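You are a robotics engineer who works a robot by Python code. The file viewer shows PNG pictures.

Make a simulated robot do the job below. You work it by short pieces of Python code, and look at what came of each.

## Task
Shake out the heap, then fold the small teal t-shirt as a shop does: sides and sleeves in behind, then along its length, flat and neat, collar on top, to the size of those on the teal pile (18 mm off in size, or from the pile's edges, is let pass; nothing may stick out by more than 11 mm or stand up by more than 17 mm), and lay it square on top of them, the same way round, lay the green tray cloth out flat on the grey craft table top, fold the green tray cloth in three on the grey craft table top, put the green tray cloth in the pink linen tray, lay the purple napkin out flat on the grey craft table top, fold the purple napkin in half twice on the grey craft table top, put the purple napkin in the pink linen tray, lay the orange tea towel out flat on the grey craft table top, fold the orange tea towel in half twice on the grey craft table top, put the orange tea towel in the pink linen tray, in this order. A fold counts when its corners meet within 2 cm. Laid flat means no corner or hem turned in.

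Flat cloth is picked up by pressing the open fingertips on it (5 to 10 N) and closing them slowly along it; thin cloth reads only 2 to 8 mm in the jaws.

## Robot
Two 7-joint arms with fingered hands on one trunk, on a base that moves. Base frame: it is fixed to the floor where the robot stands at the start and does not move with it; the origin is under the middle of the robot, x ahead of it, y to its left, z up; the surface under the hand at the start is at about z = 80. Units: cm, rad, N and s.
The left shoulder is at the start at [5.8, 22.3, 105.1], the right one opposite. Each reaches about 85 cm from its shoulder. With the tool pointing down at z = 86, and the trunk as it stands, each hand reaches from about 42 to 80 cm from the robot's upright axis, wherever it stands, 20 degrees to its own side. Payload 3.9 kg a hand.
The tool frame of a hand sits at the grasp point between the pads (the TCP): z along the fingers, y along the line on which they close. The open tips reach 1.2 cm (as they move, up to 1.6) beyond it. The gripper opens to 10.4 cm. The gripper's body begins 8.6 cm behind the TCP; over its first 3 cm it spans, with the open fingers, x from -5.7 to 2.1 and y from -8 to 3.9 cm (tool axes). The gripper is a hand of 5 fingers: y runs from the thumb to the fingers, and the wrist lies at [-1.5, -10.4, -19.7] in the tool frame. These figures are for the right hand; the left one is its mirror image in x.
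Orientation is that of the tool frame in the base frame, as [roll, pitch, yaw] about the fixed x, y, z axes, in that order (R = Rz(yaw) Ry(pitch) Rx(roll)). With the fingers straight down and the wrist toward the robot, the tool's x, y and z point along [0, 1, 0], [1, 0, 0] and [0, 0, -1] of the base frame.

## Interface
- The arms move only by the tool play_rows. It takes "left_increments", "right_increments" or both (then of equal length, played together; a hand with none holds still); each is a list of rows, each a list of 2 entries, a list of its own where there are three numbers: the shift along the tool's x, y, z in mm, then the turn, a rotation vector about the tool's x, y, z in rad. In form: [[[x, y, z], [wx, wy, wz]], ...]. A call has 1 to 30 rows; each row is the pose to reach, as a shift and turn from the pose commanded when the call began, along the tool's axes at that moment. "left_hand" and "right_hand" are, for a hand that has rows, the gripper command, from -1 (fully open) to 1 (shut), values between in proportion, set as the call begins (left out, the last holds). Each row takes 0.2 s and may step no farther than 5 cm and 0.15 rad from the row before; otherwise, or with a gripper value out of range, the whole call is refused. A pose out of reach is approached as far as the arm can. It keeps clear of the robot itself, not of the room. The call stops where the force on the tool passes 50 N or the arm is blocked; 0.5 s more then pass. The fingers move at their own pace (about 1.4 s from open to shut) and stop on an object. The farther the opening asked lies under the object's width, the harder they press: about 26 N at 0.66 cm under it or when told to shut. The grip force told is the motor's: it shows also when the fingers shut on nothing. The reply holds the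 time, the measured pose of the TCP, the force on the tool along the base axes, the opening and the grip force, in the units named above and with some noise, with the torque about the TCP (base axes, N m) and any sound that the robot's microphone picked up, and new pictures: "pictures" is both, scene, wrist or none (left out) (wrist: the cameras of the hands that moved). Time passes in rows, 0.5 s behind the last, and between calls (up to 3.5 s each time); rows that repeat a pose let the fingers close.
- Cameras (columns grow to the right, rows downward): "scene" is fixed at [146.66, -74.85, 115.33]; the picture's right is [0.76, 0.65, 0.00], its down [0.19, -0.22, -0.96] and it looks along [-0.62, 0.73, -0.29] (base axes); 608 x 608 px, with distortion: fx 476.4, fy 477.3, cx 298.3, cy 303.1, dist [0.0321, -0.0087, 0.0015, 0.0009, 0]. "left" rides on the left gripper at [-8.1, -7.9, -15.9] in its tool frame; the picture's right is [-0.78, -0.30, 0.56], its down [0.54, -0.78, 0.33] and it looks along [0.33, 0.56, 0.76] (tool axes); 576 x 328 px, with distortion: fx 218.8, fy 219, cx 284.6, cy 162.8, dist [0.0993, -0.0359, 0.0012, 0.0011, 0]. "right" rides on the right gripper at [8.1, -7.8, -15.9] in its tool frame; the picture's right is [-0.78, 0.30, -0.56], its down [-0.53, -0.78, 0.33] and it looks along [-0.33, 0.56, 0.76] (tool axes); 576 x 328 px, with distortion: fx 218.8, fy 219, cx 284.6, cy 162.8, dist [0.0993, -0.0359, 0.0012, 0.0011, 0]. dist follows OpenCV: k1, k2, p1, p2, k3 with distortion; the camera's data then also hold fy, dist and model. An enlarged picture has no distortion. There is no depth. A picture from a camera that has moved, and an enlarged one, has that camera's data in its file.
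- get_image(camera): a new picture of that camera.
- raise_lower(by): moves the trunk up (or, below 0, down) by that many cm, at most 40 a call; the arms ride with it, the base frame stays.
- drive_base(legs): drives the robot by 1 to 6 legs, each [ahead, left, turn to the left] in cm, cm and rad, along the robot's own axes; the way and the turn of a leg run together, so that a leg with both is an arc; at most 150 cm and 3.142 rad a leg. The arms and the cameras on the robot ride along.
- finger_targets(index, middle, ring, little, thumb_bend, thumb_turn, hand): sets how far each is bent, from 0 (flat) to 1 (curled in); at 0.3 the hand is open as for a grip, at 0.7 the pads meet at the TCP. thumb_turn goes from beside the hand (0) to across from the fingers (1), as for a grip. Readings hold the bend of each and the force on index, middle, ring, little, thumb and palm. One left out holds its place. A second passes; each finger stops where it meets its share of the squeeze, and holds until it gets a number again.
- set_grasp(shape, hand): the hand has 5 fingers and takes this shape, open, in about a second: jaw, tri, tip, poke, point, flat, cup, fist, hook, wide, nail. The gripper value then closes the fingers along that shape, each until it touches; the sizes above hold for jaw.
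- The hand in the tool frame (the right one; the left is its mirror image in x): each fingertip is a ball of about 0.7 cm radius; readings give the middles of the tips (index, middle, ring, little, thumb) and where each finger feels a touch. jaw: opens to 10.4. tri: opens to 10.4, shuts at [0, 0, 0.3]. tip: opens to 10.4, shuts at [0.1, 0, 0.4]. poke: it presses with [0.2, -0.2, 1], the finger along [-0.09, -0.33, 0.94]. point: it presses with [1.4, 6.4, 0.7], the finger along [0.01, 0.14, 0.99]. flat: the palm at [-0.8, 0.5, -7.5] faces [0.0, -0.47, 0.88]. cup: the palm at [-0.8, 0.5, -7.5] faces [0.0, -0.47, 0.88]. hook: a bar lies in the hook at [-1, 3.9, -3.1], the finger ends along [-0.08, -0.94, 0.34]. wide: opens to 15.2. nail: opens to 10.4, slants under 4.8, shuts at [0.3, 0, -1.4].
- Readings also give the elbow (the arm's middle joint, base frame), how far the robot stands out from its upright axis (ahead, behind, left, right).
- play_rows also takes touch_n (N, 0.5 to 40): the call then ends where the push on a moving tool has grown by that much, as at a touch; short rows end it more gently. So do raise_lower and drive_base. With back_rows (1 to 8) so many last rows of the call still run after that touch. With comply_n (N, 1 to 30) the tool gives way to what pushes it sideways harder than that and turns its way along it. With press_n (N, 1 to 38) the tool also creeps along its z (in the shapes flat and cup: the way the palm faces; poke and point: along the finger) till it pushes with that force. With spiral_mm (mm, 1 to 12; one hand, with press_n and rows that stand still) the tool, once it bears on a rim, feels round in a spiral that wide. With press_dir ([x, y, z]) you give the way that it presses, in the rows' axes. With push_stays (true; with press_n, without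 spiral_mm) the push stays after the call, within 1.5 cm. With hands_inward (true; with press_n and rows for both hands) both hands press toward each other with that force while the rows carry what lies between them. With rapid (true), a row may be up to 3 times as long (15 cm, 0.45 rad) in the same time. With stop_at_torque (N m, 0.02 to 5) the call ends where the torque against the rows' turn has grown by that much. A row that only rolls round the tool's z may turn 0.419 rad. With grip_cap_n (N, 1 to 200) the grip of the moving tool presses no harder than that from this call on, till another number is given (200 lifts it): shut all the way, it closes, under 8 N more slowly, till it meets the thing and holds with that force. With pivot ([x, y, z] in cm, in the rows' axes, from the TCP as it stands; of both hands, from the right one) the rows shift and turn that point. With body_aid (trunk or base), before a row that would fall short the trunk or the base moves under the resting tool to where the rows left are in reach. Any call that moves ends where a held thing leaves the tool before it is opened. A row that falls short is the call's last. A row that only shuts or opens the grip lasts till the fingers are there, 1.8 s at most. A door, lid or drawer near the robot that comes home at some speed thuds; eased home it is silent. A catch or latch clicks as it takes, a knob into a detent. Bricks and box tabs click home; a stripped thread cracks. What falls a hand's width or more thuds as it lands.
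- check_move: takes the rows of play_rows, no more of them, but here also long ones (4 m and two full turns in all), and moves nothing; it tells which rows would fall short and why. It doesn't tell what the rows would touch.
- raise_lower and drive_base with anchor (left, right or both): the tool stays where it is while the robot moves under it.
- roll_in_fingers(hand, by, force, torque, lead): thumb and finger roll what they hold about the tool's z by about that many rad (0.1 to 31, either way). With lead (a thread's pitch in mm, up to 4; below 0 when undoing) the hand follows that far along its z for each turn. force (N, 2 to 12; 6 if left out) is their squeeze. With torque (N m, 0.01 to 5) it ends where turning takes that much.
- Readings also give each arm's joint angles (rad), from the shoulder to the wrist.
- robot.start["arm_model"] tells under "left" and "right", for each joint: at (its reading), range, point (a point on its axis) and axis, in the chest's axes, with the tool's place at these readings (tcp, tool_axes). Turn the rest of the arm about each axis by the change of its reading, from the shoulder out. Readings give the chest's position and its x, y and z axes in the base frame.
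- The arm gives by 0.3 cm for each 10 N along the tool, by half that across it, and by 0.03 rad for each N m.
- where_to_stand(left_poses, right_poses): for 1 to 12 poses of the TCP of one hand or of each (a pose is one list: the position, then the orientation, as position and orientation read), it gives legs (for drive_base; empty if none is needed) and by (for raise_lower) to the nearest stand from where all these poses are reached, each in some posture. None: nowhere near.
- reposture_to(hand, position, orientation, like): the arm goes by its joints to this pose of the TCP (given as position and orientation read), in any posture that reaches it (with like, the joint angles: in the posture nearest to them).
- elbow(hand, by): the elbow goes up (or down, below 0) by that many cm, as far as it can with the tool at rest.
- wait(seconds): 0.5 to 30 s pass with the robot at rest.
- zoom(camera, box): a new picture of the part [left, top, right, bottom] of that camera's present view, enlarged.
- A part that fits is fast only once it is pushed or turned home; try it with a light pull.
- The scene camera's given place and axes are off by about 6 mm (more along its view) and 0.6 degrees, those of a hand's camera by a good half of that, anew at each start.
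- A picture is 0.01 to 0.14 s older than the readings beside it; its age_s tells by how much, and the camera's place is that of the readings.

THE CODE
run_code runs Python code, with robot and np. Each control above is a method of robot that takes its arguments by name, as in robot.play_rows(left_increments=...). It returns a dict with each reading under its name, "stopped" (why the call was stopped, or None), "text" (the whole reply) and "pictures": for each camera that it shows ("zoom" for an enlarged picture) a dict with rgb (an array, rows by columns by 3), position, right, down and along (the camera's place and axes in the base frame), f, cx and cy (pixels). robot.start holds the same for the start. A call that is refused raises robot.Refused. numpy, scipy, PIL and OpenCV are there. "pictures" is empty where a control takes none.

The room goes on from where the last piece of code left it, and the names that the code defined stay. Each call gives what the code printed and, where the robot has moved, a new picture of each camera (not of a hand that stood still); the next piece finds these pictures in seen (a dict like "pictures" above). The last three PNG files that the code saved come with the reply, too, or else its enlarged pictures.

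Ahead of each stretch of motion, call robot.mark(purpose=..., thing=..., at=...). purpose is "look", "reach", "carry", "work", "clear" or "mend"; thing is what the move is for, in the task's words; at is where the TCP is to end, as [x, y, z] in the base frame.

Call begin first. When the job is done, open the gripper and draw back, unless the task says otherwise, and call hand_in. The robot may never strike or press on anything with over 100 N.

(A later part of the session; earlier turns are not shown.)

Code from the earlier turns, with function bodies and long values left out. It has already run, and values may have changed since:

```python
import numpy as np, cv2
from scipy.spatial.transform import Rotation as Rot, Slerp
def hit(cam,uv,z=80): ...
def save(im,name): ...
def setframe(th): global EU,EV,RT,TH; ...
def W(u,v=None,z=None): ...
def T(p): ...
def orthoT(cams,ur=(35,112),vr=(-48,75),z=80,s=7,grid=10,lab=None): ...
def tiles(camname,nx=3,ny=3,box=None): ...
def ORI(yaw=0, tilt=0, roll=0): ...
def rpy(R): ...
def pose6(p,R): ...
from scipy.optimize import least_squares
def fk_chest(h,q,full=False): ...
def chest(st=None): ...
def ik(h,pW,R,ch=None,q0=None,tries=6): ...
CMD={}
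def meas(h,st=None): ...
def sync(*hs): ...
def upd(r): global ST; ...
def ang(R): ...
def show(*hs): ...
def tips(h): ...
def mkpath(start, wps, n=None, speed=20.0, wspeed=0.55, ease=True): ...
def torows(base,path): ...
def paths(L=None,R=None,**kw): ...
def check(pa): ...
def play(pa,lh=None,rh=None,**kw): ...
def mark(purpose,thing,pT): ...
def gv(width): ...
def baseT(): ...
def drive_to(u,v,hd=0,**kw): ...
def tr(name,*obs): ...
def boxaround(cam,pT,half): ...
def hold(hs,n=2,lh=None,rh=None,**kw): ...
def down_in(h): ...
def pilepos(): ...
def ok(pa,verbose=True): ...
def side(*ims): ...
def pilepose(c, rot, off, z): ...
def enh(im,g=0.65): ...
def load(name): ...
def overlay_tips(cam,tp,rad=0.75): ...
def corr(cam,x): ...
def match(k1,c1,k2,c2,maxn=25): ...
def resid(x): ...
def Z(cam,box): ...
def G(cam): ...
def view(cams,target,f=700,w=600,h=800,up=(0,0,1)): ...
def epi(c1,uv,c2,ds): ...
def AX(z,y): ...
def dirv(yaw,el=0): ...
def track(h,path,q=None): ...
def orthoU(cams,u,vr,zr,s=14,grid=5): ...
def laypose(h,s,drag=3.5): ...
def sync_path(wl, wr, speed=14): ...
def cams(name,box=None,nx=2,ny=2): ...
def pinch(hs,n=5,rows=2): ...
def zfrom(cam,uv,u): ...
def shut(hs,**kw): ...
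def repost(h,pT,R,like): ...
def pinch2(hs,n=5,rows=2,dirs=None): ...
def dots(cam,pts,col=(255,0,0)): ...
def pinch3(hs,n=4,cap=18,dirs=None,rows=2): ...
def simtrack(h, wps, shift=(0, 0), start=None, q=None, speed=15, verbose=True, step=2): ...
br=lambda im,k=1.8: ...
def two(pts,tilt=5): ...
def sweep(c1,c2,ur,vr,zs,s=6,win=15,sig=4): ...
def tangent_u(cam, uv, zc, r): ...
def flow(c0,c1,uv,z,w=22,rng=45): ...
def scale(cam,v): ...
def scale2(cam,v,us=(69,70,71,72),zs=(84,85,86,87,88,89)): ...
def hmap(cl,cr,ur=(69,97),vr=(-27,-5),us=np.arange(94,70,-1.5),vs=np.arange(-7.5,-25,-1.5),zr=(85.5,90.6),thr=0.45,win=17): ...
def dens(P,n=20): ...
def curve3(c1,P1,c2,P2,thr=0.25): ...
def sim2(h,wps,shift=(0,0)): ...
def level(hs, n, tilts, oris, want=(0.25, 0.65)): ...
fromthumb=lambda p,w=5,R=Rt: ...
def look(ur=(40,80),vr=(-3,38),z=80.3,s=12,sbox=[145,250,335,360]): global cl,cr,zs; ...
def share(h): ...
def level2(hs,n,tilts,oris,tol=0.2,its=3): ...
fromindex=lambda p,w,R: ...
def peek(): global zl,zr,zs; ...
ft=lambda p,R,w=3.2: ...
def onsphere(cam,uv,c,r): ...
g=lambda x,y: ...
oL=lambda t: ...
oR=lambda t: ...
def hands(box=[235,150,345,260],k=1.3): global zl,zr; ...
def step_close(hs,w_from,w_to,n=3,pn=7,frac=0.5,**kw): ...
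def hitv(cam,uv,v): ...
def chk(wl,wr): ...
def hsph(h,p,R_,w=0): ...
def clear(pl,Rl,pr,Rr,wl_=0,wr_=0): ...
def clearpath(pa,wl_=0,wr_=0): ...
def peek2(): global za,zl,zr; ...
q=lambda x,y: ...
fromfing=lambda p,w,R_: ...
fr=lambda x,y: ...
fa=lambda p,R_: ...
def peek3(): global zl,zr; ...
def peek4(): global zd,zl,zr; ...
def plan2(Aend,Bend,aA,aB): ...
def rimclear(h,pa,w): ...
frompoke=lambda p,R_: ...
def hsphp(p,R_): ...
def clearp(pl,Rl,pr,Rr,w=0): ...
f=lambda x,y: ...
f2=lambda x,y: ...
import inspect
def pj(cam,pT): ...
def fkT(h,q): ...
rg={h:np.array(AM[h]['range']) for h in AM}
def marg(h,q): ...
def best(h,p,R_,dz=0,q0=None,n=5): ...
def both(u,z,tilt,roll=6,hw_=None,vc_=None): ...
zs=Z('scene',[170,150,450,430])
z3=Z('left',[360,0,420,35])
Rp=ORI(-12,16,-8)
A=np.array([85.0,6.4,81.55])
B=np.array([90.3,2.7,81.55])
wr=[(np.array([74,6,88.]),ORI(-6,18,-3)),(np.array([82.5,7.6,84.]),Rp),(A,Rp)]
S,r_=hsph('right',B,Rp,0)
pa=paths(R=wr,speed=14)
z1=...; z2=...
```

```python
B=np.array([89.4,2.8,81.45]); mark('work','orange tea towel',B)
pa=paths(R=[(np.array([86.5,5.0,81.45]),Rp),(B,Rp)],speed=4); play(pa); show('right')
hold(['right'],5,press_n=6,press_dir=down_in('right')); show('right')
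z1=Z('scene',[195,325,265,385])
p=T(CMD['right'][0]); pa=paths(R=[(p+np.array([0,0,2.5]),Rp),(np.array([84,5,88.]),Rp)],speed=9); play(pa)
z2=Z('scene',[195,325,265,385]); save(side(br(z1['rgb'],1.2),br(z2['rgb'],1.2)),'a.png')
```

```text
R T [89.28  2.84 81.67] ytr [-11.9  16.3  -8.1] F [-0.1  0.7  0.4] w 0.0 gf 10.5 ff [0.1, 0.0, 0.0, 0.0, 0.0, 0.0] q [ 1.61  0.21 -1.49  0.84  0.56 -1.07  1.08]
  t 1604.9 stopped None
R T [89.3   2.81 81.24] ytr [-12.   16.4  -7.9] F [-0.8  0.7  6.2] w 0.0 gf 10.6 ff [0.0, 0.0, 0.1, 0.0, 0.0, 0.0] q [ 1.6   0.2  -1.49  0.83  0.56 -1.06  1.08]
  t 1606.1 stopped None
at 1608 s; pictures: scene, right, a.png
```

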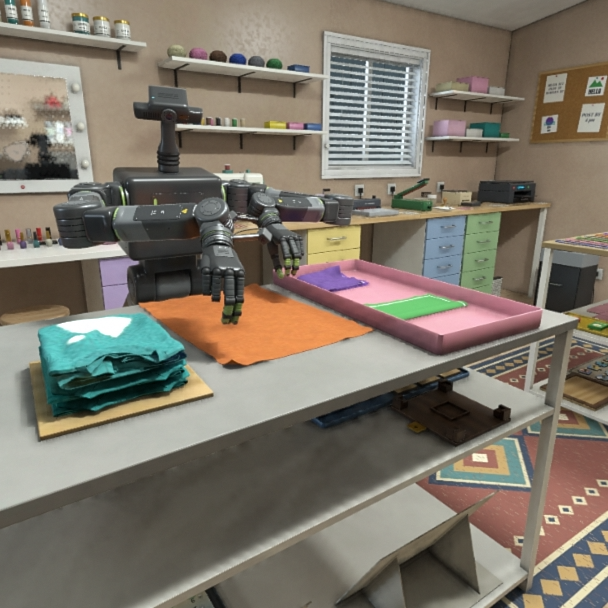

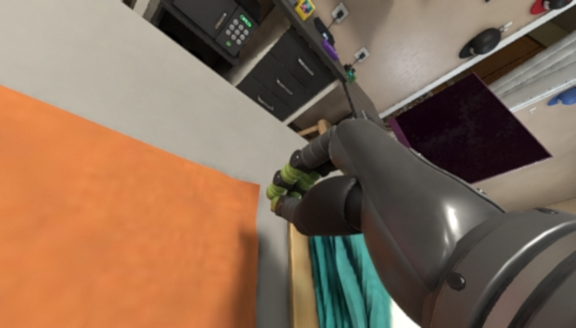

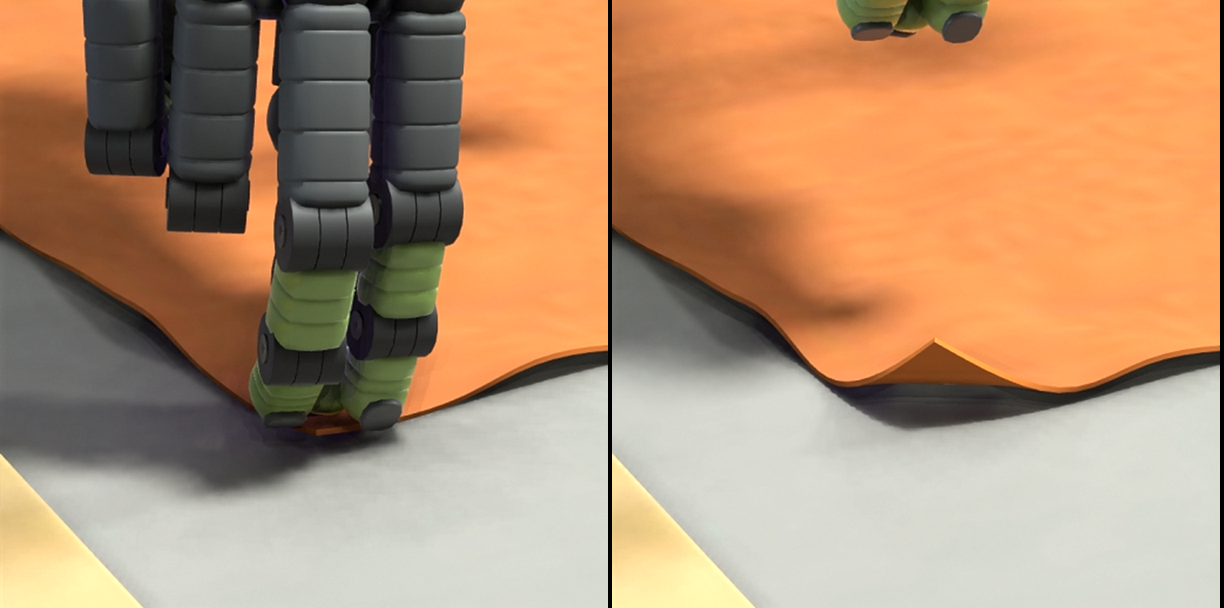

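```python
z1=Z('scene',[205,335,265,385]); z2=Z('right',[215,150,295,220]); save(side(br(z1['rgb'],1.2),br(z2['rgb'],1.1)),'a.png')
zs=Z('scene',[130,230,390,400]); save(zs['rgb'],'b.png')
```

```text
at 1608 s; pictures: a.png, b.png
```

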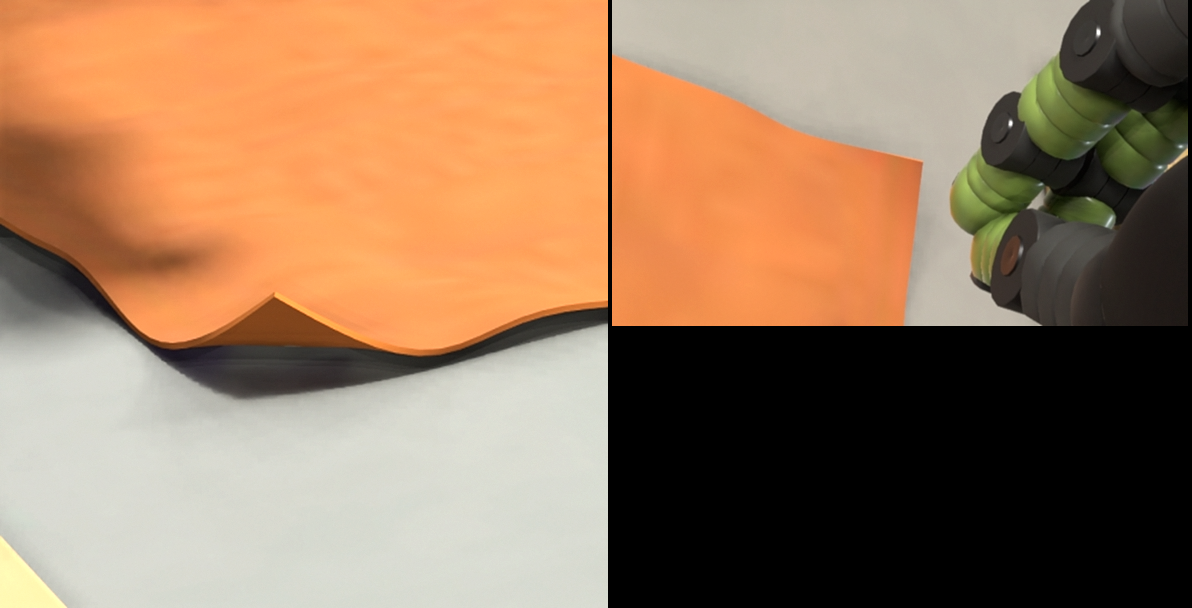

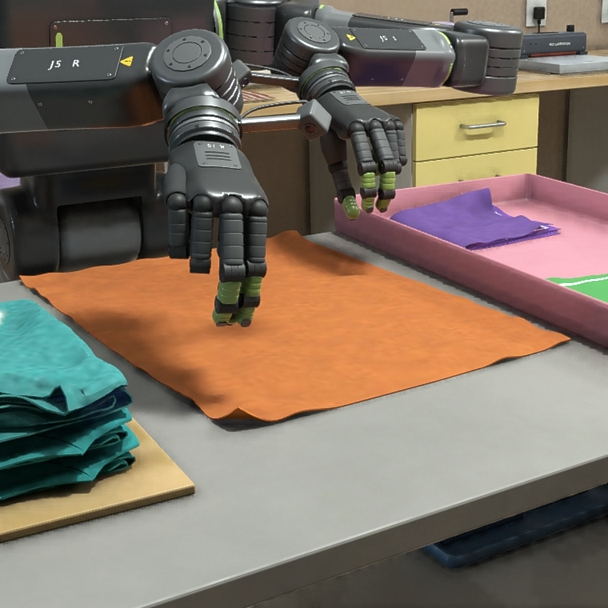

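```python
C0=tr('C0 tip',(z1,(275,294)),(z2,(922-612,161)))
C3=T(hit(zs,(570,339),80.3)); C2=T(hit(zs,(19,276),80.6)); C1=T(hit(zs,(297,231),80.5))
print(np.round([C0,C3,C2,C1],1)); print([round(float(np.linalg.norm((a-b)[:2])),1) for a,b in ((C0,C3),(C2,C1),(C0,C2),(C3,C1),(C0,C1),(C3,C2))])
```

```text
C0 tip [89.63  2.76 81.95] [0.08 0.08]
[[89.6  2.8 82. ]
 [88.  37.4 80.3]
 [41.3 -0.7 80.6]
 [39.2 34.7 80.5]]
[34.7, 35.4, 48.4, 48.9, 59.7, 60.2]
at 1608 s; pictures: none, as the robot has not moved
```

```python
bT=baseT(); print(bT)
c,Rc=chest()
Rz_=lambda a: Rot.from_euler('z',a,degrees=True).as_matrix()
bW=W(bT[0],bT[1],0); c_loc=Rz_(bT[2]).T@(c-bW); Rc_loc=Rz_(bT[2]).T@Rc
def chest_at(u0,v0,hd,dz=0): return W(u0,v0,0)+Rz_(hd)@c_loc+np.array([0,0,dz]), Rz_(hd)@Rc_loc
def best2(h,p,R_,ch,q0):
    pc=ch[1].T@(W(p)-ch[0]); Rr=ch[1].T@R_; lo,hi=rg[h][:,0]+0.01,rg[h][:,1]-0.01
    def f_(q):
        P,Rt_=fk_chest(h,q); m=np.minimum(q-rg[h][:,0],rg[h][:,1]-q)
        return np.r_[(P-pc),20*Rot.from_matrix(Rt_@Rr.T).as_rotvec(),0.02*(q-q0),0.6*np.maximum(0,0.3-m)]
    r=least_squares(f_,np.clip(q0,lo+1e-3,hi-1e-3),bounds=(lo,hi),max_nfev=30)
    el=T(ch[0]+ch[1]@fk_chest(h,r.x,True)[2][3])
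    return np.linalg.norm(r.fun[:6]),marg(h,r.x),r.x,el
KP=[(0,129,20),(18,120,15),(38,102,5),(22,98,-10),(10,82.3,-18)]
qL0=np.array([2.2,0.4,-1.0,1.0,1.5,-1.5,0.]); qR0=np.array([2.2,0.5,-1.0,1.5,0.6,-1.3,2.0])
import time; t0=time.time()
for dz in (0,20):
  for (u0,v0,hd) in [(8,18,0),(8,28,0),(2,32,-20),(-2,38,-30)]:
    ch=chest_at(u0,v0,hd,dz); oL=[];oR=[]; ql=qL0; qr=qR0
    for v,z,ti in KP:
        e,m,ql,el=best2('left',(69.5,v,z),ORI(-90,ti,35),ch,ql); oL.append('%.2f'%m if e<0.3 else ' -- ')
        e,m,qr,el=best2('right',(39.3,v,z),ORI(-90,ti,35),ch,qr); oR.append('%.2f'%m if e<0.3 else ' -- ')
    print(dz,(u0,v0,hd),'L',oL,'R',oR)
print(time.time()-t0)
```

```text
[ 9.87 18.08  0.34]
0 (8, 18, 0) L ['0.10', '0.66', '0.76', '0.80', '0.49'] R [' -- ', ' -- ', ' -- ', ' -- ', ' -- ']
0 (8, 28, 0) L [' -- ', '0.58', '0.78', '0.62', '0.21'] R [' -- ', ' -- ', ' -- ', ' -- ', ' -- ']
0 (2, 32, -20) L [' -- ', '0.85', '0.87', '0.82', '0.56'] R ['0.04', '0.03', ' -- ', ' -- ', ' -- ']
0 (-2, 38, -30) L [' -- ', ' -- ', ' -- ', '0.77', '0.59'] R ['0.23', '0.15', ' -- ', ' -- ', '0.18']
20 (8, 18, 0) L ['0.47', '0.90', '0.90', '0.92', '0.44'] R [' -- ', ' -- ', ' -- ', ' -- ', '0.33']
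20 (8, 28, 0) L ['0.18', '0.74', '0.81', '0.64', '0.07'] R [' -- ', ' -- ', ' -- ', ' -- ', ' -- ']
20 (2, 32, -20) L ['0.49', '0.99', '0.80', '1.00', '0.40'] R ['0.18', ' -- ', ' -- ', ' -- ', '0.29']
20 (-2, 38, -30) L ['0.49', '1.10', '0.85', '1.06', ' -- '] R ['0.30', '0.01', ' -- ', ' -- ', '0.30']
2.7699363231658936
at 1608 s; pictures: none, as the robot has not moved
```

```python
def feas(u0,hd,dz,z,ti,yr,roll,offs):
    ch=chest_at(u0,0,hd,dz); s=''; ql=qL0; qr=qR0
    for dv in offs:
        e1,m1,ql_,_=best2('left',(69.5,dv,z),ORI(-90,ti,roll),ch,qL0)
        e2,m2,qr_,el=best2('right',(39.3,dv,z),ORI(yr,ti,roll),ch,qR0)
        a=e1<0.3 and m1>0.12; b=e2<0.3 and m2>0.12
        s+='#' if a and b else ('r' if b else ('l' if a else '.'))
    return s
offs=np.arange(-60,11,5); print(offs)
t0=time.time()
for dz in (0,20):
  for u0,hd in [(3,0),(-1,-20),(-3,-35),(-3,-50)]:
    print(dz,u0,hd,[feas(u0,hd,dz,z,ti,yr,35,offs) for z,ti,yr in [(129,20,-70),(103,5,-70),(82.3,-18,-80)]])
print(time.time()-t0)
```

```text
[-60 -55 -50 -45 -40 -35 -30 -25 -20 -15 -10  -5   0   5  10]
0 3 0 ['r..........llll', 'rrr.....lllllll', 'rrr......llllll']
0 -1 -20 ['rrrrrrrrrllllll', 'rrrrrr###llllll', 'rrrrrrr#lllllll']
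0 -3 -35 ['rrrrrrr####llll', 'rrrr#######llll', 'rrrrr#####lllll']
0 -3 -50 ['rrrrr#####lllll', 'rrr#######lllll', 'rrrr######lllll']
20 3 0 ['rr.....llllllll', 'rr......lllllll', 'r...rrrrrr#####']
20 -1 -20 ['rrrrr#######lll', 'rrrrr##llllllll', 'rrrrrrrr######l']
20 -3 -35 ['rrrr#######llll', 'rrrr######lllll', 'rrrrrrr#####lll']
20 -3 -50 ['rr########lllll', 'rr########lllll', 'rrrrr######llll']
34.393697023391724
at 1608 s; pictures: none, as the robot has not moved
```

```python
def row(h,u,z,ori,ch,offs,q0):
    s=''
    for dv in offs:
        e,m,q_,el=best2(h,(u,dv,z),ORI(*ori),ch,q0); s+=('#' if m>0.22 else '+') if e<0.3 and m>0.08 else '.'
    return s
offs=np.arange(-45,6,5); print(offs)
for u0,hd in [(-3,-35),(-3,-50)]:
    ch=chest_at(u0,0,hd,0); print('---',u0,hd)
    for z,oris in [(129,[(-70,20,35),(-55,35,35),(-70,35,10),(-70,20,55)]),(104,[(-70,5,35),(-50,5,35),(-50,20,35),(-50,0,10),(-70,-10,10),(-70,0,55),(-50,0,55)]),(82.3,[(-80,-18,35),(-80,-18,10),(-80,-18,55),(-65,-18,35)])]:
        for o in oris: print('R',z,o,row('right',39.3,z,o,ch,offs,qR0))
    for z,oris in [(129,[(-90,20,35),(-90,50,35),(-75,50,35),(-75,55,10)]),(82.3,[(-90,-18,35),(-90,-18,15),(-90,-18,0)])]:
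        for o in oris: print('L',z,o,row('left',69.5,z,o,ch,offs,qL0))
```

```text
[-45 -40 -35 -30 -25 -20 -15 -10  -5   0   5]
--- -3 -35
R 129 (-70, 20, 35) #######++..
R 129 (-55, 35, 35) #########+.
R 129 (-70, 35, 10) ###+++.....
R 129 (-70, 20, 55) #########+.
R 104 (-70, 5, 35) ########+..
R 104 (-50, 5, 35) #########+.
R 104 (-50, 20, 35) ########+..
R 104 (-50, 0, 10) ########+..
R 104 (-70, -10, 10) #######+...
R 104 (-70, 0, 55) ######++...
R 104 (-50, 0, 55) #########+.
R 82.3 (-80, -18, 35) ######++...
R 82.3 (-80, -18, 10) #######+...
R 82.3 (-80, -18, 55) ######++...
R 82.3 (-65, -18, 35) #########+.
L 129 (-90, 20, 35) ....#######
L 129 (-90, 50, 35) .##########
L 129 (-75, 50, 35) .##########
L 129 (-75, 55, 10) ..#########
L 82.3 (-90, -18, 35) ..+########
L 82.3 (-90, -18, 15) ....#######
L 82.3 (-90, -18, 0) ......#####
--- -3 -50
R 129 (-70, 20, 35) ######+....
R 129 (-55, 35, 35) #######+...
R 129 (-70, 35, 10) ###++......
R 129 (-70, 20, 55) #######++..
R 104 (-70, 5, 35) ######+....
R 104 (-50, 5, 35) ########+..
R 104 (-50, 20, 35) #######+...
R 104 (-50, 0, 10) ######+....
R 104 (-70, -10, 10) #####+.....
R 104 (-70, 0, 55) #######+...
R 104 (-50, 0, 55) ########+..
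R 82.3 (-80, -18, 35) ######+....
R 82.3 (-80, -18, 10) #####+.....
R 82.3 (-80, -18, 55) #######+...
R 82.3 (-65, -18, 35) #######+...
L 129 (-90, 20, 35) ..#########
L 129 (-90, 50, 35) ###########
L 129 (-75, 50, 35) ###########
L 129 (-75, 55, 10) ###########
L 82.3 (-90, -18, 35) .##########
L 82.3 (-90, -18, 15) ..#########
L 82.3 (-90, -18, 0) ....#######
at 1608 s; pictures: none, as the robot has not moved
```

```python
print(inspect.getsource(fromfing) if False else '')
RG=ORI(0,52,28)
mark('reach','orange tea towel',(42,1.5,84))
drive_to(-9,16); sync(); show()
for h,fp in (('left',(43.3,32.3,81.0)),('right',(45.0,1.6,81.0))):
    for w in (8,):
        p=fromfing(fp,w,RG); S,r_=hsph(h,p,RG,w); print(h,np.round(p,1),np.round(S[:3],1).tolist(),sim2(h,[(p+np.array([-1,0,6]),RG),(p,RG),(p-np.array([4,0,0]),RG)]))
        print('   low spheres over table',[(np.round(s,1).tolist(),rr) for s,rr in zip(S,r_) if s[0]+rr>39.5 and s[2]-rr<81])
```

```text
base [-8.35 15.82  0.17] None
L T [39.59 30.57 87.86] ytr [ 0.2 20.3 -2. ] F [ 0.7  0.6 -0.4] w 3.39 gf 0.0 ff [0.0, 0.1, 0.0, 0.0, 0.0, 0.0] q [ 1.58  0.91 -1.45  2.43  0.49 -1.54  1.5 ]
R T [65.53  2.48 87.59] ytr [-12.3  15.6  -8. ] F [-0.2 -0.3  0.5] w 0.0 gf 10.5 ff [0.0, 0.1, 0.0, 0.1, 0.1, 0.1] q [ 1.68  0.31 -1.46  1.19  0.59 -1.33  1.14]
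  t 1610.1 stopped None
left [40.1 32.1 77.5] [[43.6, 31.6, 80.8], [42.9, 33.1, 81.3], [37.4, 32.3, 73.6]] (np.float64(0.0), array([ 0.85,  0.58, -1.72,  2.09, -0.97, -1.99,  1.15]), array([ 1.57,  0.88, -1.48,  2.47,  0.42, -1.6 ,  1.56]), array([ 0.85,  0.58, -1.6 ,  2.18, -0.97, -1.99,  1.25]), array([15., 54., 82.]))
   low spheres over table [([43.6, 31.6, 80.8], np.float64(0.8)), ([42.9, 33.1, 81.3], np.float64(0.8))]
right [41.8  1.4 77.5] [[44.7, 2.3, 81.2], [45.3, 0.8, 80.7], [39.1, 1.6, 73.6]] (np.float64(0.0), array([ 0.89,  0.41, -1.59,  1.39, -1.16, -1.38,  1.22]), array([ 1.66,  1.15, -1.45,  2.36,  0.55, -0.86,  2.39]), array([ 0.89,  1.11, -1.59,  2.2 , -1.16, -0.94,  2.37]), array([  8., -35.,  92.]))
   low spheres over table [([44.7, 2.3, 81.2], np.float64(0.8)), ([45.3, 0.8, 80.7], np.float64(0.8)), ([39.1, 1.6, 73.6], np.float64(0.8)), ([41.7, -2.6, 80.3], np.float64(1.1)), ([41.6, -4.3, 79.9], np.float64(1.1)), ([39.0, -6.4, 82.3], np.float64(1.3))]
at 1610 s; pictures: scene, right, left
```

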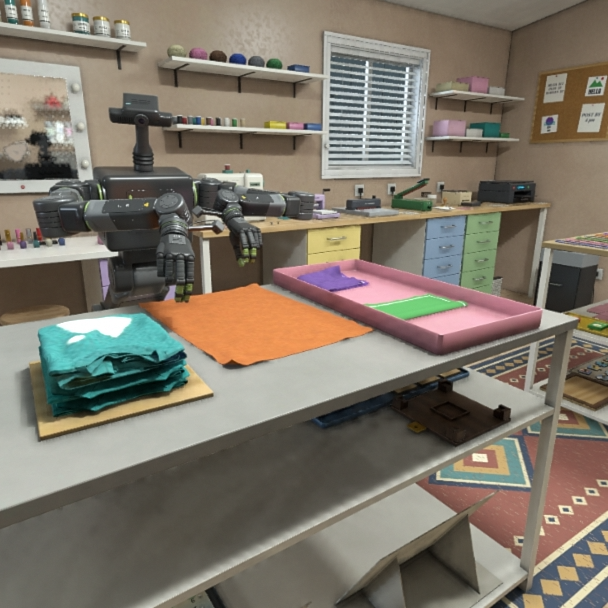

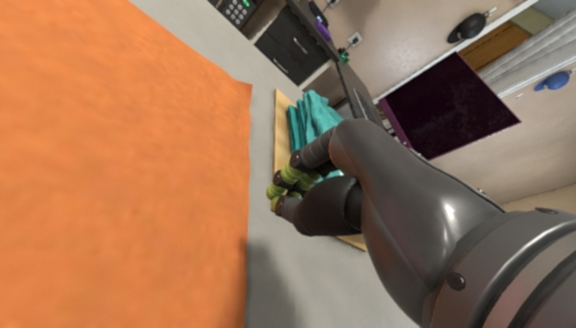

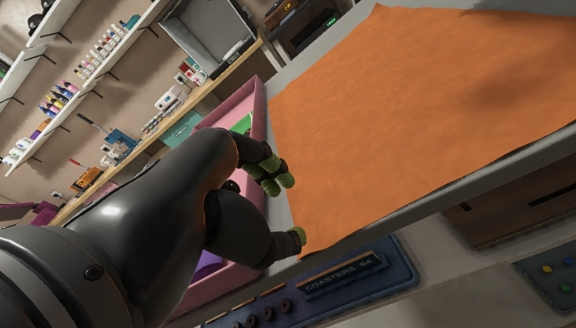

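```python
RD=ORI(0,20,8); wD=6.6
fL=np.array([43.2,32.2,81.0]); fR=np.array([45.0,1.9,81.0])
pL=fromfing(fL,wD,RD); pR=fromfing(fR,wD,RD); up=np.array([0,0,1.])
for h,p in (('left',pL),('right',pR)):
    S,r_=hsph(h,p,RD,wD); print(h,np.round(p,1),np.round(S[:3],1).tolist(),[(np.round(s,1).tolist(),float(rr)) for s,rr in zip(S[2:],r_[2:]) if s[0]+rr>39.3 and s[2]-rr<81])
wl=[(pL+5.5*up+[-0.3,0,0],RD),(pL+2.0*up,RD)]; wr=[(pR+np.array([4,0,7.5]),ORI(-2,19,5)),(pR+2.0*up,RD)]
wr=[(pR+np.array([1.5,0,7.]),ORI(-2,19,5)),(pR+2.0*up,RD)]
pa=sync_path(wl,wr,speed=14); print(sim2('left',wl)); print(sim2('right',wr)); clearpath(pa,wD,wD)
print([np.round(T(x[0]),1).tolist() for x in pa['right'][-6:]])
if ok(pa):
    mark('reach','orange tea towel',pR)
    play(pa,lh=gv(wD),rh=gv(wD)); show()
    print(np.round(tips('left')[[0,1,4]],1).tolist(),np.round(tips('right')[[0,1,4]],1).tolist())
    look(ur=(35,55),vr=(-5,40),s=13,sbox=[130,260,290,330])
```

```text
left [39.3 32.1 80. ] [[43.2, 31.4, 80.9], [43.1, 33.1, 81.1], [35.6, 32.2, 78.3]] []
right [41.1  1.8 80. ] [[44.9, 2.7, 81.1], [45.0, 1.0, 80.9], [37.4, 1.9, 78.3]] []
(np.float64(0.0), array([ 1.5 ,  0.83, -1.61,  2.38,  0.3 , -1.68,  1.47]), array([ 1.58,  0.89, -1.48,  2.43,  0.47, -1.59,  1.5 ]), array([ 1.5 ,  0.83, -1.61,  2.38,  0.3 , -1.65,  1.5 ]), array([20., 61., 98.]))
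(np.float64(0.0), array([ 1.39,  0.38, -1.49,  1.33,  0.3 , -1.51,  1.19]), array([ 1.67,  0.94, -1.42,  2.34,  0.59, -1.31,  1.56]), array([ 1.39,  0.94, -1.49,  2.34,  0.3 , -1.31,  1.56]), array([ 17., -32.,  97.]))
clearance (9.2, 21, 21) row 8 of 12
[[46.0, 1.9, 87.3], [44.3, 1.9, 87.2], [43.0, 1.8, 87.0], [42.1, 1.8, 86.4], [41.5, 1.8, 84.2], [41.1, 1.8, 82.0]]
OK
L T [39.53 32.09 81.97] ytr [ 0.2 19.9  7.9] F [-0.2  0.  -0.2] w 6.69 gf 0.1 ff [0.0, 0.0, 0.1, 0.0, 0.1, 0.0] q [ 1.49  0.83 -1.59  2.39  0.3  -1.66  1.5 ]
R T [40.94  2.14 82.07] ytr [ 0.2 19.8  7.9] F [-0.1 -0.6 -0.5] w 6.65 gf 0.1 ff [0.0, 0.0, 0.0, 0.0, 0.0, 0.1] q [ 1.4   0.93 -1.48  2.35  0.31 -1.32  1.55]
  t 1613.7 stopped None
[[43.5, 31.3, 82.9], [43.4, 33.1, 83.0], [35.7, 32.2, 80.3]] [[44.8, 3.0, 83.1], [44.9, 1.4, 83.0], [37.2, 2.2, 80.5]]
at 1614 s; pictures: scene, right, left, b.png, c.png, a.png
```

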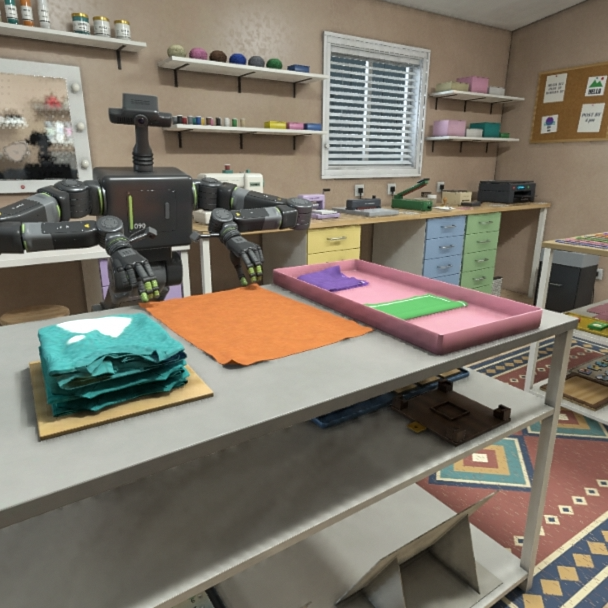

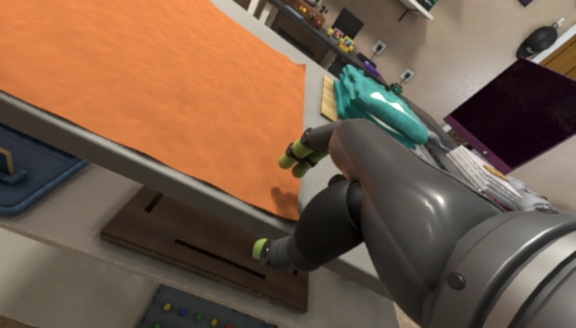

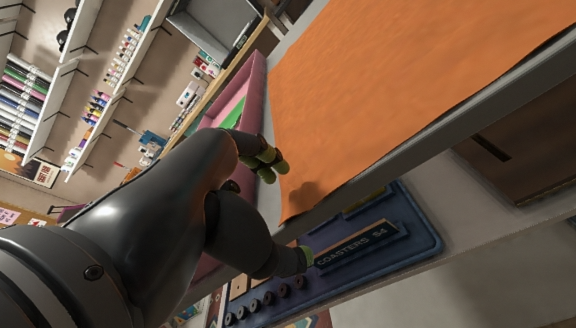

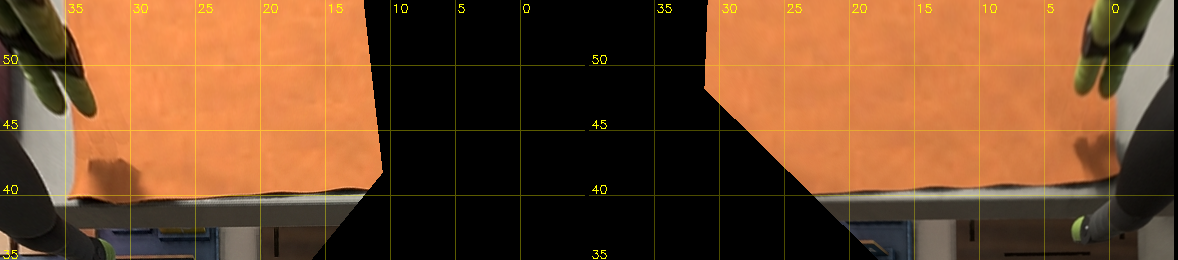

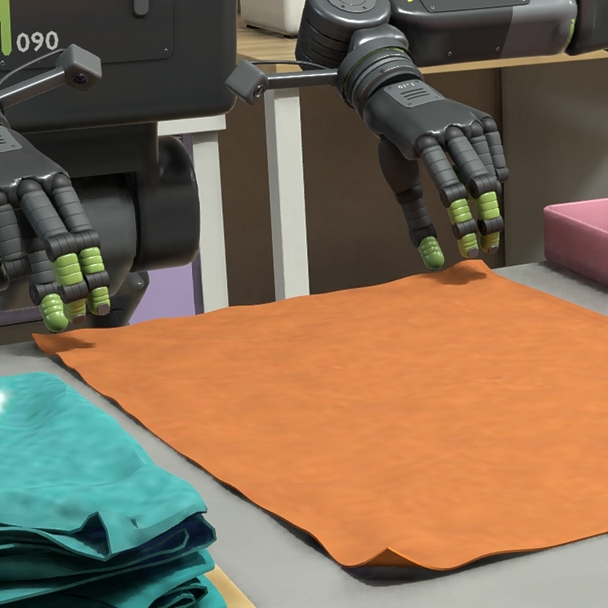

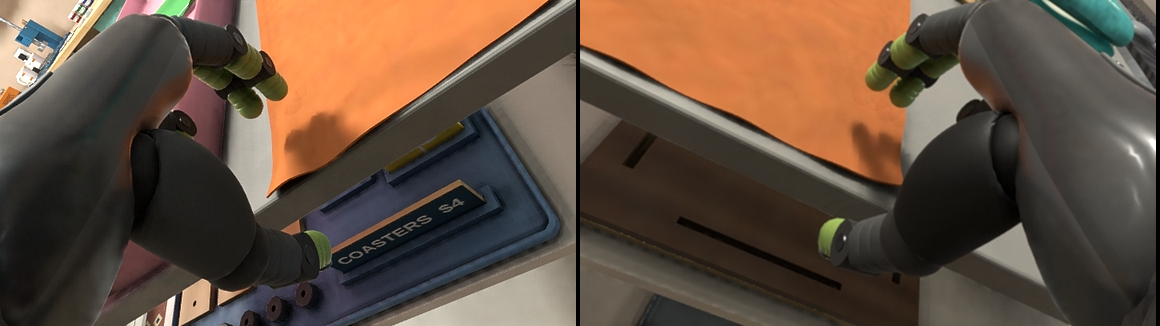

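```python
mark('work','orange tea towel',pR+np.array([-4.3,0,0]))
play(sync_path([(pL+0.35*up,RD)],[(pR+0.35*up,RD)],speed=4))
hold(['left','right'],3,press_n=2.5,press_dir=down_in('left')); show()
a=T(CMD['left'][0]); b=T(CMD['right'][0])
pa=sync_path([(a+[-2.8,0,0],RD)],[(b+[-4.3,0,0],RD)],speed=3.5); play(pa,press_n=2.5,press_dir=down_in('left')); show()
print(np.round(tips('left')[[0,1,4]],1).tolist(),np.round(tips('right')[[0,1,4]],1).tolist())
look(ur=(32,55),vr=(-5,40),s=13,sbox=[130,260,290,330])
```

```text
L T [39.39 31.98 80.02] ytr [ 0.2 19.9  7.9] F [0.1 0.3 0.4] w 6.69 gf 0.0 ff [0.0, 0.0, 0.0, 0.0, 0.0, 0.1] q [ 1.46  0.83 -1.64  2.37  0.24 -1.64  1.53]
R T [40.8   1.96 80.07] ytr [ 0.2 19.8  7.9] F [1.3 0.3 0.7] w 6.65 gf 0.1 ff [0.0, 0.1, 0.1, 0.0, 0.0, 0.0] q [ 1.35  0.93 -1.5   2.33  0.24 -1.3   1.57]
  t 1616.2 stopped None
L T [36.57 32.03 79.94] ytr [-0.3 20.1  7.9] F [ 0.6 -0.9  3.9] w 6.79 gf 0.1 ff [0.1, 0.0, 0.1, 0.0, 0.1, 0.1] q [ 1.43  0.84 -1.65  2.45  0.19 -1.7   1.55]
R T [36.69  1.94 79.84] ytr [-0.1 20.6  8.3] F [1.3 0.1 4.5] w 6.81 gf 0.1 ff [0.0, 0.0, 0.0, 0.0, 0.0, 0.0] q [ 1.28  0.97 -1.51  2.46  0.14 -1.39  1.62]
  t 1618.1 stopped None
[[40.6, 31.4, 80.9], [40.4, 33.0, 81.0], [32.8, 32.2, 78.3]] [[40.6, 2.8, 81.0], [40.7, 1.1, 80.8], [33.0, 2.0, 78.2]]
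at 1618 s; pictures: scene, right, left, b.png, c.png, a.png
```

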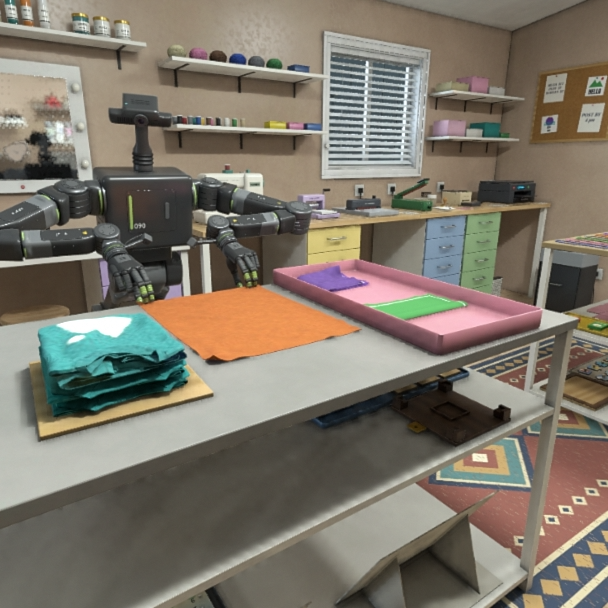

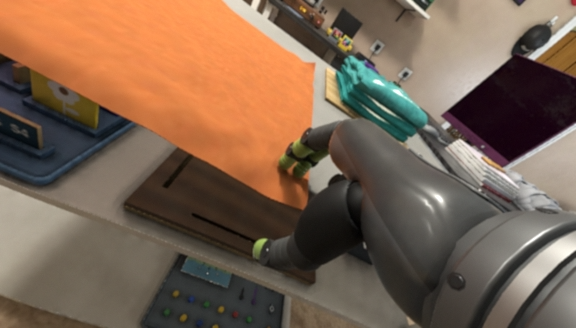

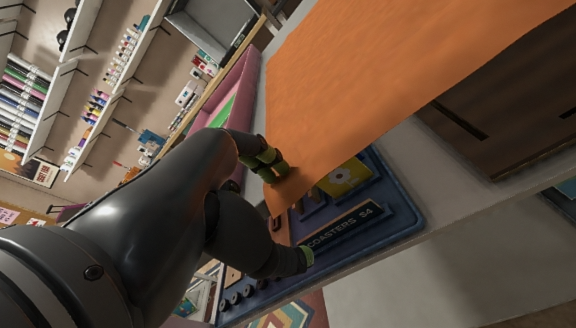

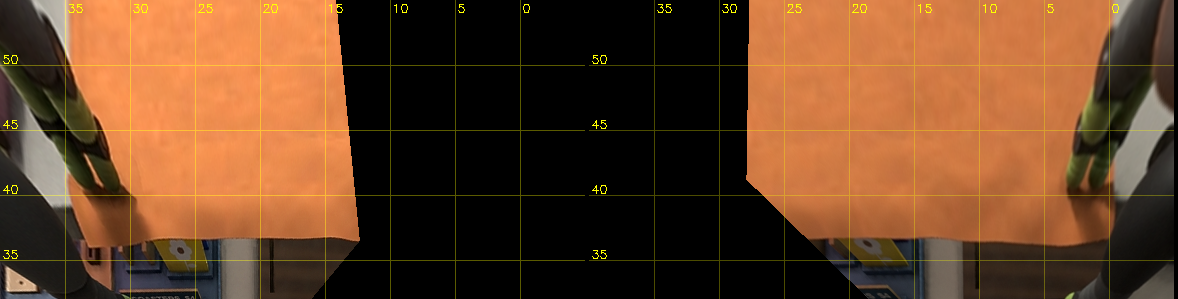

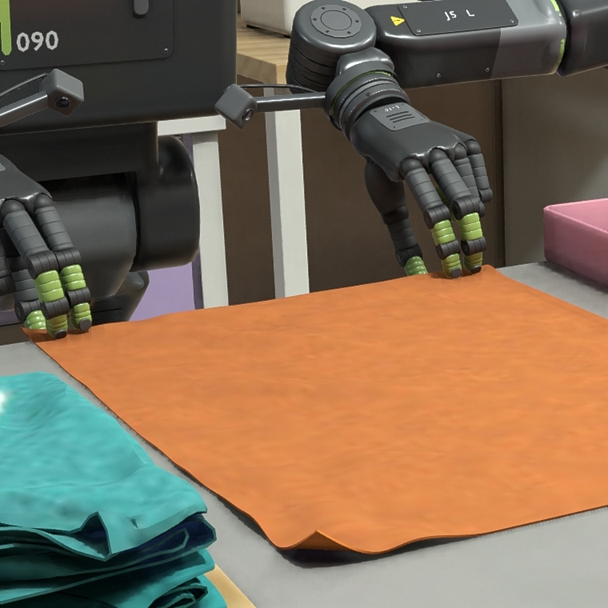

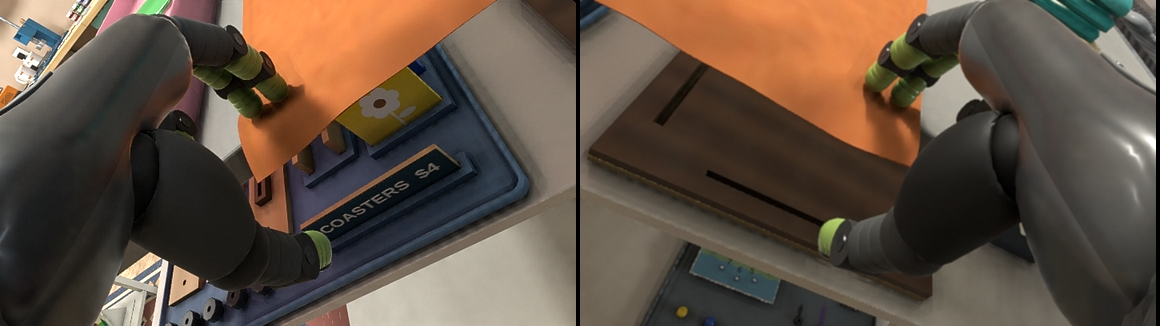

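```python
RG=ORI(0,46,24); wG=3.6
gL=np.array([38.45,32.6,79.95]); gR=np.array([38.45,1.55,80.05])
a=T(CMD['left'][0]); b=T(CMD['right'][0])
wl=[(a+[0.1,0.1,0.7],ORI(0,28,13)),(gL+[-1.0,0,0.05],ORI(0,42,21)),(gL,RG)]
wr=[(b+[0.1,0,0.7],ORI(0,28,13)),(gR+[-1.0,0,0.05],ORI(0,42,21)),(gR,RG)]
print(sim2('left',wl)); print(sim2('right',wr))
for h,p in (('left',gL),('right',gR)):
    for w in (wG,0):
        S,r_=hsph(h,p,RG,w); print(h,w,np.round(S[:3],1).tolist(),[(np.round(s,1).tolist(),float(rr)) for s,rr in zip(S[2:],r_[2:]) if s[0]+rr>39.5 and s[2]-rr<80.6])
pa=sync_path(wl,wr,speed=4); clearpath(pa,wG,wG); print(len(pa['left']))
if ok(pa):
    mark('reach','orange tea towel',gR)
    play(pa,lh=gv(wG),rh=gv(wG)); show()
    print(np.round(tips('left')[[0,1,4]],1).tolist(),np.round(tips('right')[[0,1,4]],1).tolist())
    look(ur=(32,55),vr=(-5,40),s=13,sbox=[130,260,290,330])
```

```text
(np.float64(0.0), array([ 1.08,  0.65, -1.8 ,  2.27, -0.63, -1.99,  1.34]), array([ 1.42,  0.81, -1.66,  2.45,  0.12, -1.77,  1.56]), array([ 1.08,  0.65, -1.66,  2.27, -0.63, -1.99,  1.34]), array([19., 56., 87.]))
(np.float64(0.0), array([ 0.99,  1.  , -1.57,  2.32, -0.8 , -1.33,  1.65]), array([ 1.25,  1.12, -1.52,  2.47,  0.05, -0.96,  2.11]), array([ 0.99,  1.12, -1.56,  2.32, -0.8 , -0.96,  2.11]), array([  9., -35.,  93.]))
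left 3.6 [[40.7, 32.0, 81.3], [40.2, 33.6, 81.8], [36.9, 32.7, 78.0]] []
left 0 [[39.4, 32.0, 80.0], [38.9, 33.6, 80.5], [38.2, 32.7, 79.3]] []
right 3.6 [[40.2, 2.4, 81.9], [40.7, 0.9, 81.4], [36.9, 1.7, 78.1]] []
right 0 [[38.9, 2.4, 80.6], [39.4, 0.9, 80.1], [38.2, 1.7, 79.4]] []
clearance (9.9, 21, 21) row 0 of 6
6
OK
L T [38.48 32.69 79.73] ytr [-0.3 45.6 24.2] F [ 0.5 -0.   0.1] w 3.44 gf 0.1 ff [0.0, 0.1, 0.0, 0.0, 0.1, 0.0] q [ 1.11  0.65 -1.7   2.28 -0.61 -2.    1.36]
R T [38.33  1.57 79.86] ytr [-0.2 45.3 23.9] F [ 0.  -0.1 -0.8] w 3.59 gf 0.0 ff [0.0, 0.0, 0.0, 0.0, 0.0, 0.1] q [ 0.97  1.12 -1.54  2.33 -0.78 -0.96  2.09]
  t 1620.6 stopped None
[[40.8, 32.1, 81.0], [40.3, 33.7, 81.6], [36.9, 32.8, 77.7]] [[40.1, 2.6, 81.7], [40.7, 0.9, 81.2], [36.7, 1.7, 77.8]]
at 1621 s; pictures: scene, right, left, b.png, c.png, a.png
```

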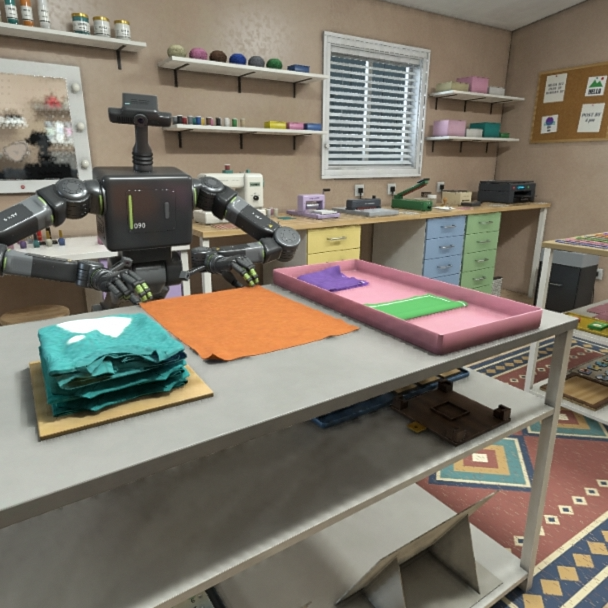

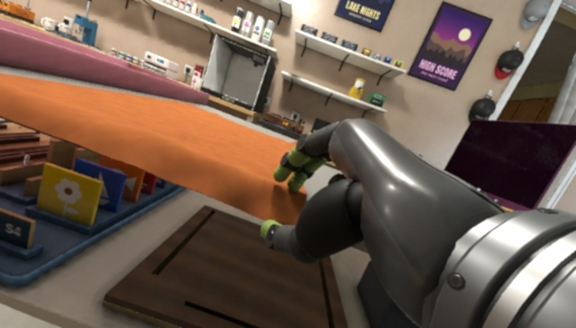

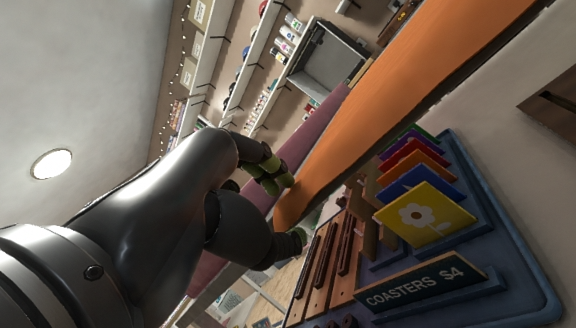

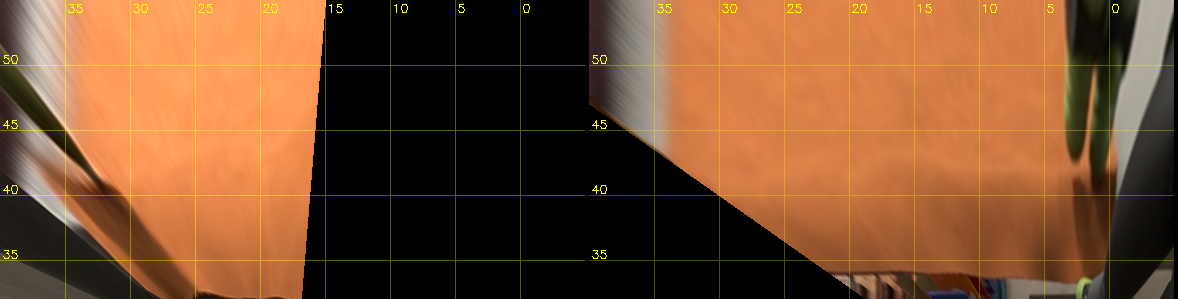

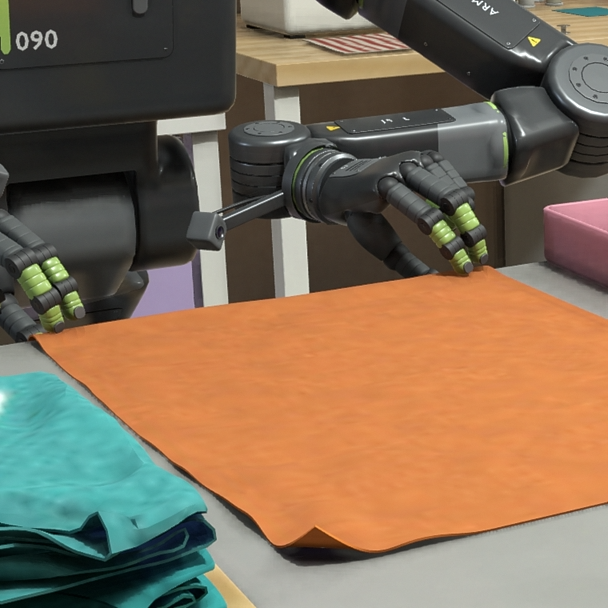

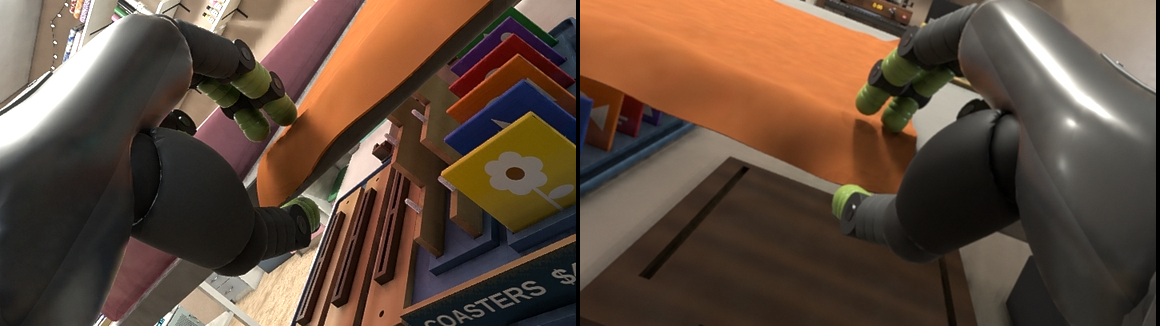

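```python
zl=Z('left',[250,160,340,250]); zr=Z('right',[235,160,325,250]); save(side(br(zl['rgb'],1.5),br(zr['rgb'],1.3)),'a.png')
for cam,vs in ((zl,(34.6,32.7)),(zr,(1.7,-0.5))):
    for v in vs:
        print(v,[(ang_,pj(cam,(39.8-3.2*np.cos(np.radians(ang_)),v,80.2-3.2*np.sin(np.radians(ang_)))).tolist()) for ang_ in (0,20,40,60)])
```

```text
34.6 [(0, [171.8, 252.6]), (20, [211.7, 275.2]), (40, [252.4, 282.8]), (60, [287.6, 275.1])]
32.7 [(0, [208.0, 214.8]), (20, [250.2, 239.2]), (40, [292.6, 248.1]), (60, [328.5, 241.2])]
1.7 [(0, [288.8, 167.7]), (20, [272.4, 208.0]), (40, [260.7, 234.2]), (60, [255.0, 243.8])]
-0.5 [(0, [383.8, 204.1]), (20, [365.3, 243.5]), (40, [349.9, 268.4]), (60, [339.7, 276.3])]
at 1621 s; pictures: a.png
```

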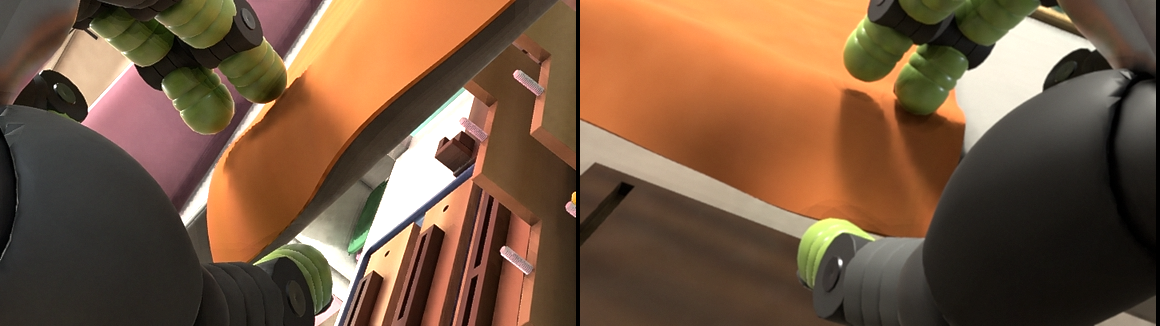

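```python
mark('reach','orange tea towel',gR+[0,0,0.7])
play(sync_path([(gL+[0.9,0,0.15],RG)],[(gR+[1.0,0,0.0],RG)],speed=3))
pa=paths(L=[(gL+[0.45,0,0.55],RG)],R=[(gR+[0.5,0,0.45],RG)],n=2); play(pa,lh=gv(1.8),rh=gv(1.8))
zl=Z('left',[250,160,340,250]); zr=Z('right',[235,160,325,250]); im1=side(br(zl['rgb'],1.5),br(zr['rgb'],1.3))
pa=paths(L=[(gL+[0,0,0.85],RG),(gL+[0,0,0.86],RG)],R=[(gR+[0,0,0.75],RG),(gR+[0,0,0.76],RG)],n=2); pa={h:v+[v[-1]]*2 for h,v in pa.items()}
show(); save(im1,'a.png')
```

```text
L T [38.88 32.57 80.2 ] ytr [-0.3 45.7 24.3] F [ 0.2 -0.5  1.4] w 2.01 gf 10.0 ff [0.0, 0.0, 0.0, 0.1, 0.0, 0.0] q [ 1.01  0.65 -1.56  2.27 -0.67 -1.94  1.27]
R T [38.93  1.61 80.43] ytr [-0.2 45.3 23.9] F [-0.6  0.1  0.2] w 2.27 gf 10.8 ff [0.1, 0.1, 0.1, 0.0, 0.1, 0.0] q [ 0.99  1.12 -1.53  2.33 -0.75 -0.96  2.07]
  t 1622.8 stopped None
at 1623 s; pictures: scene, right, left, a.png
```

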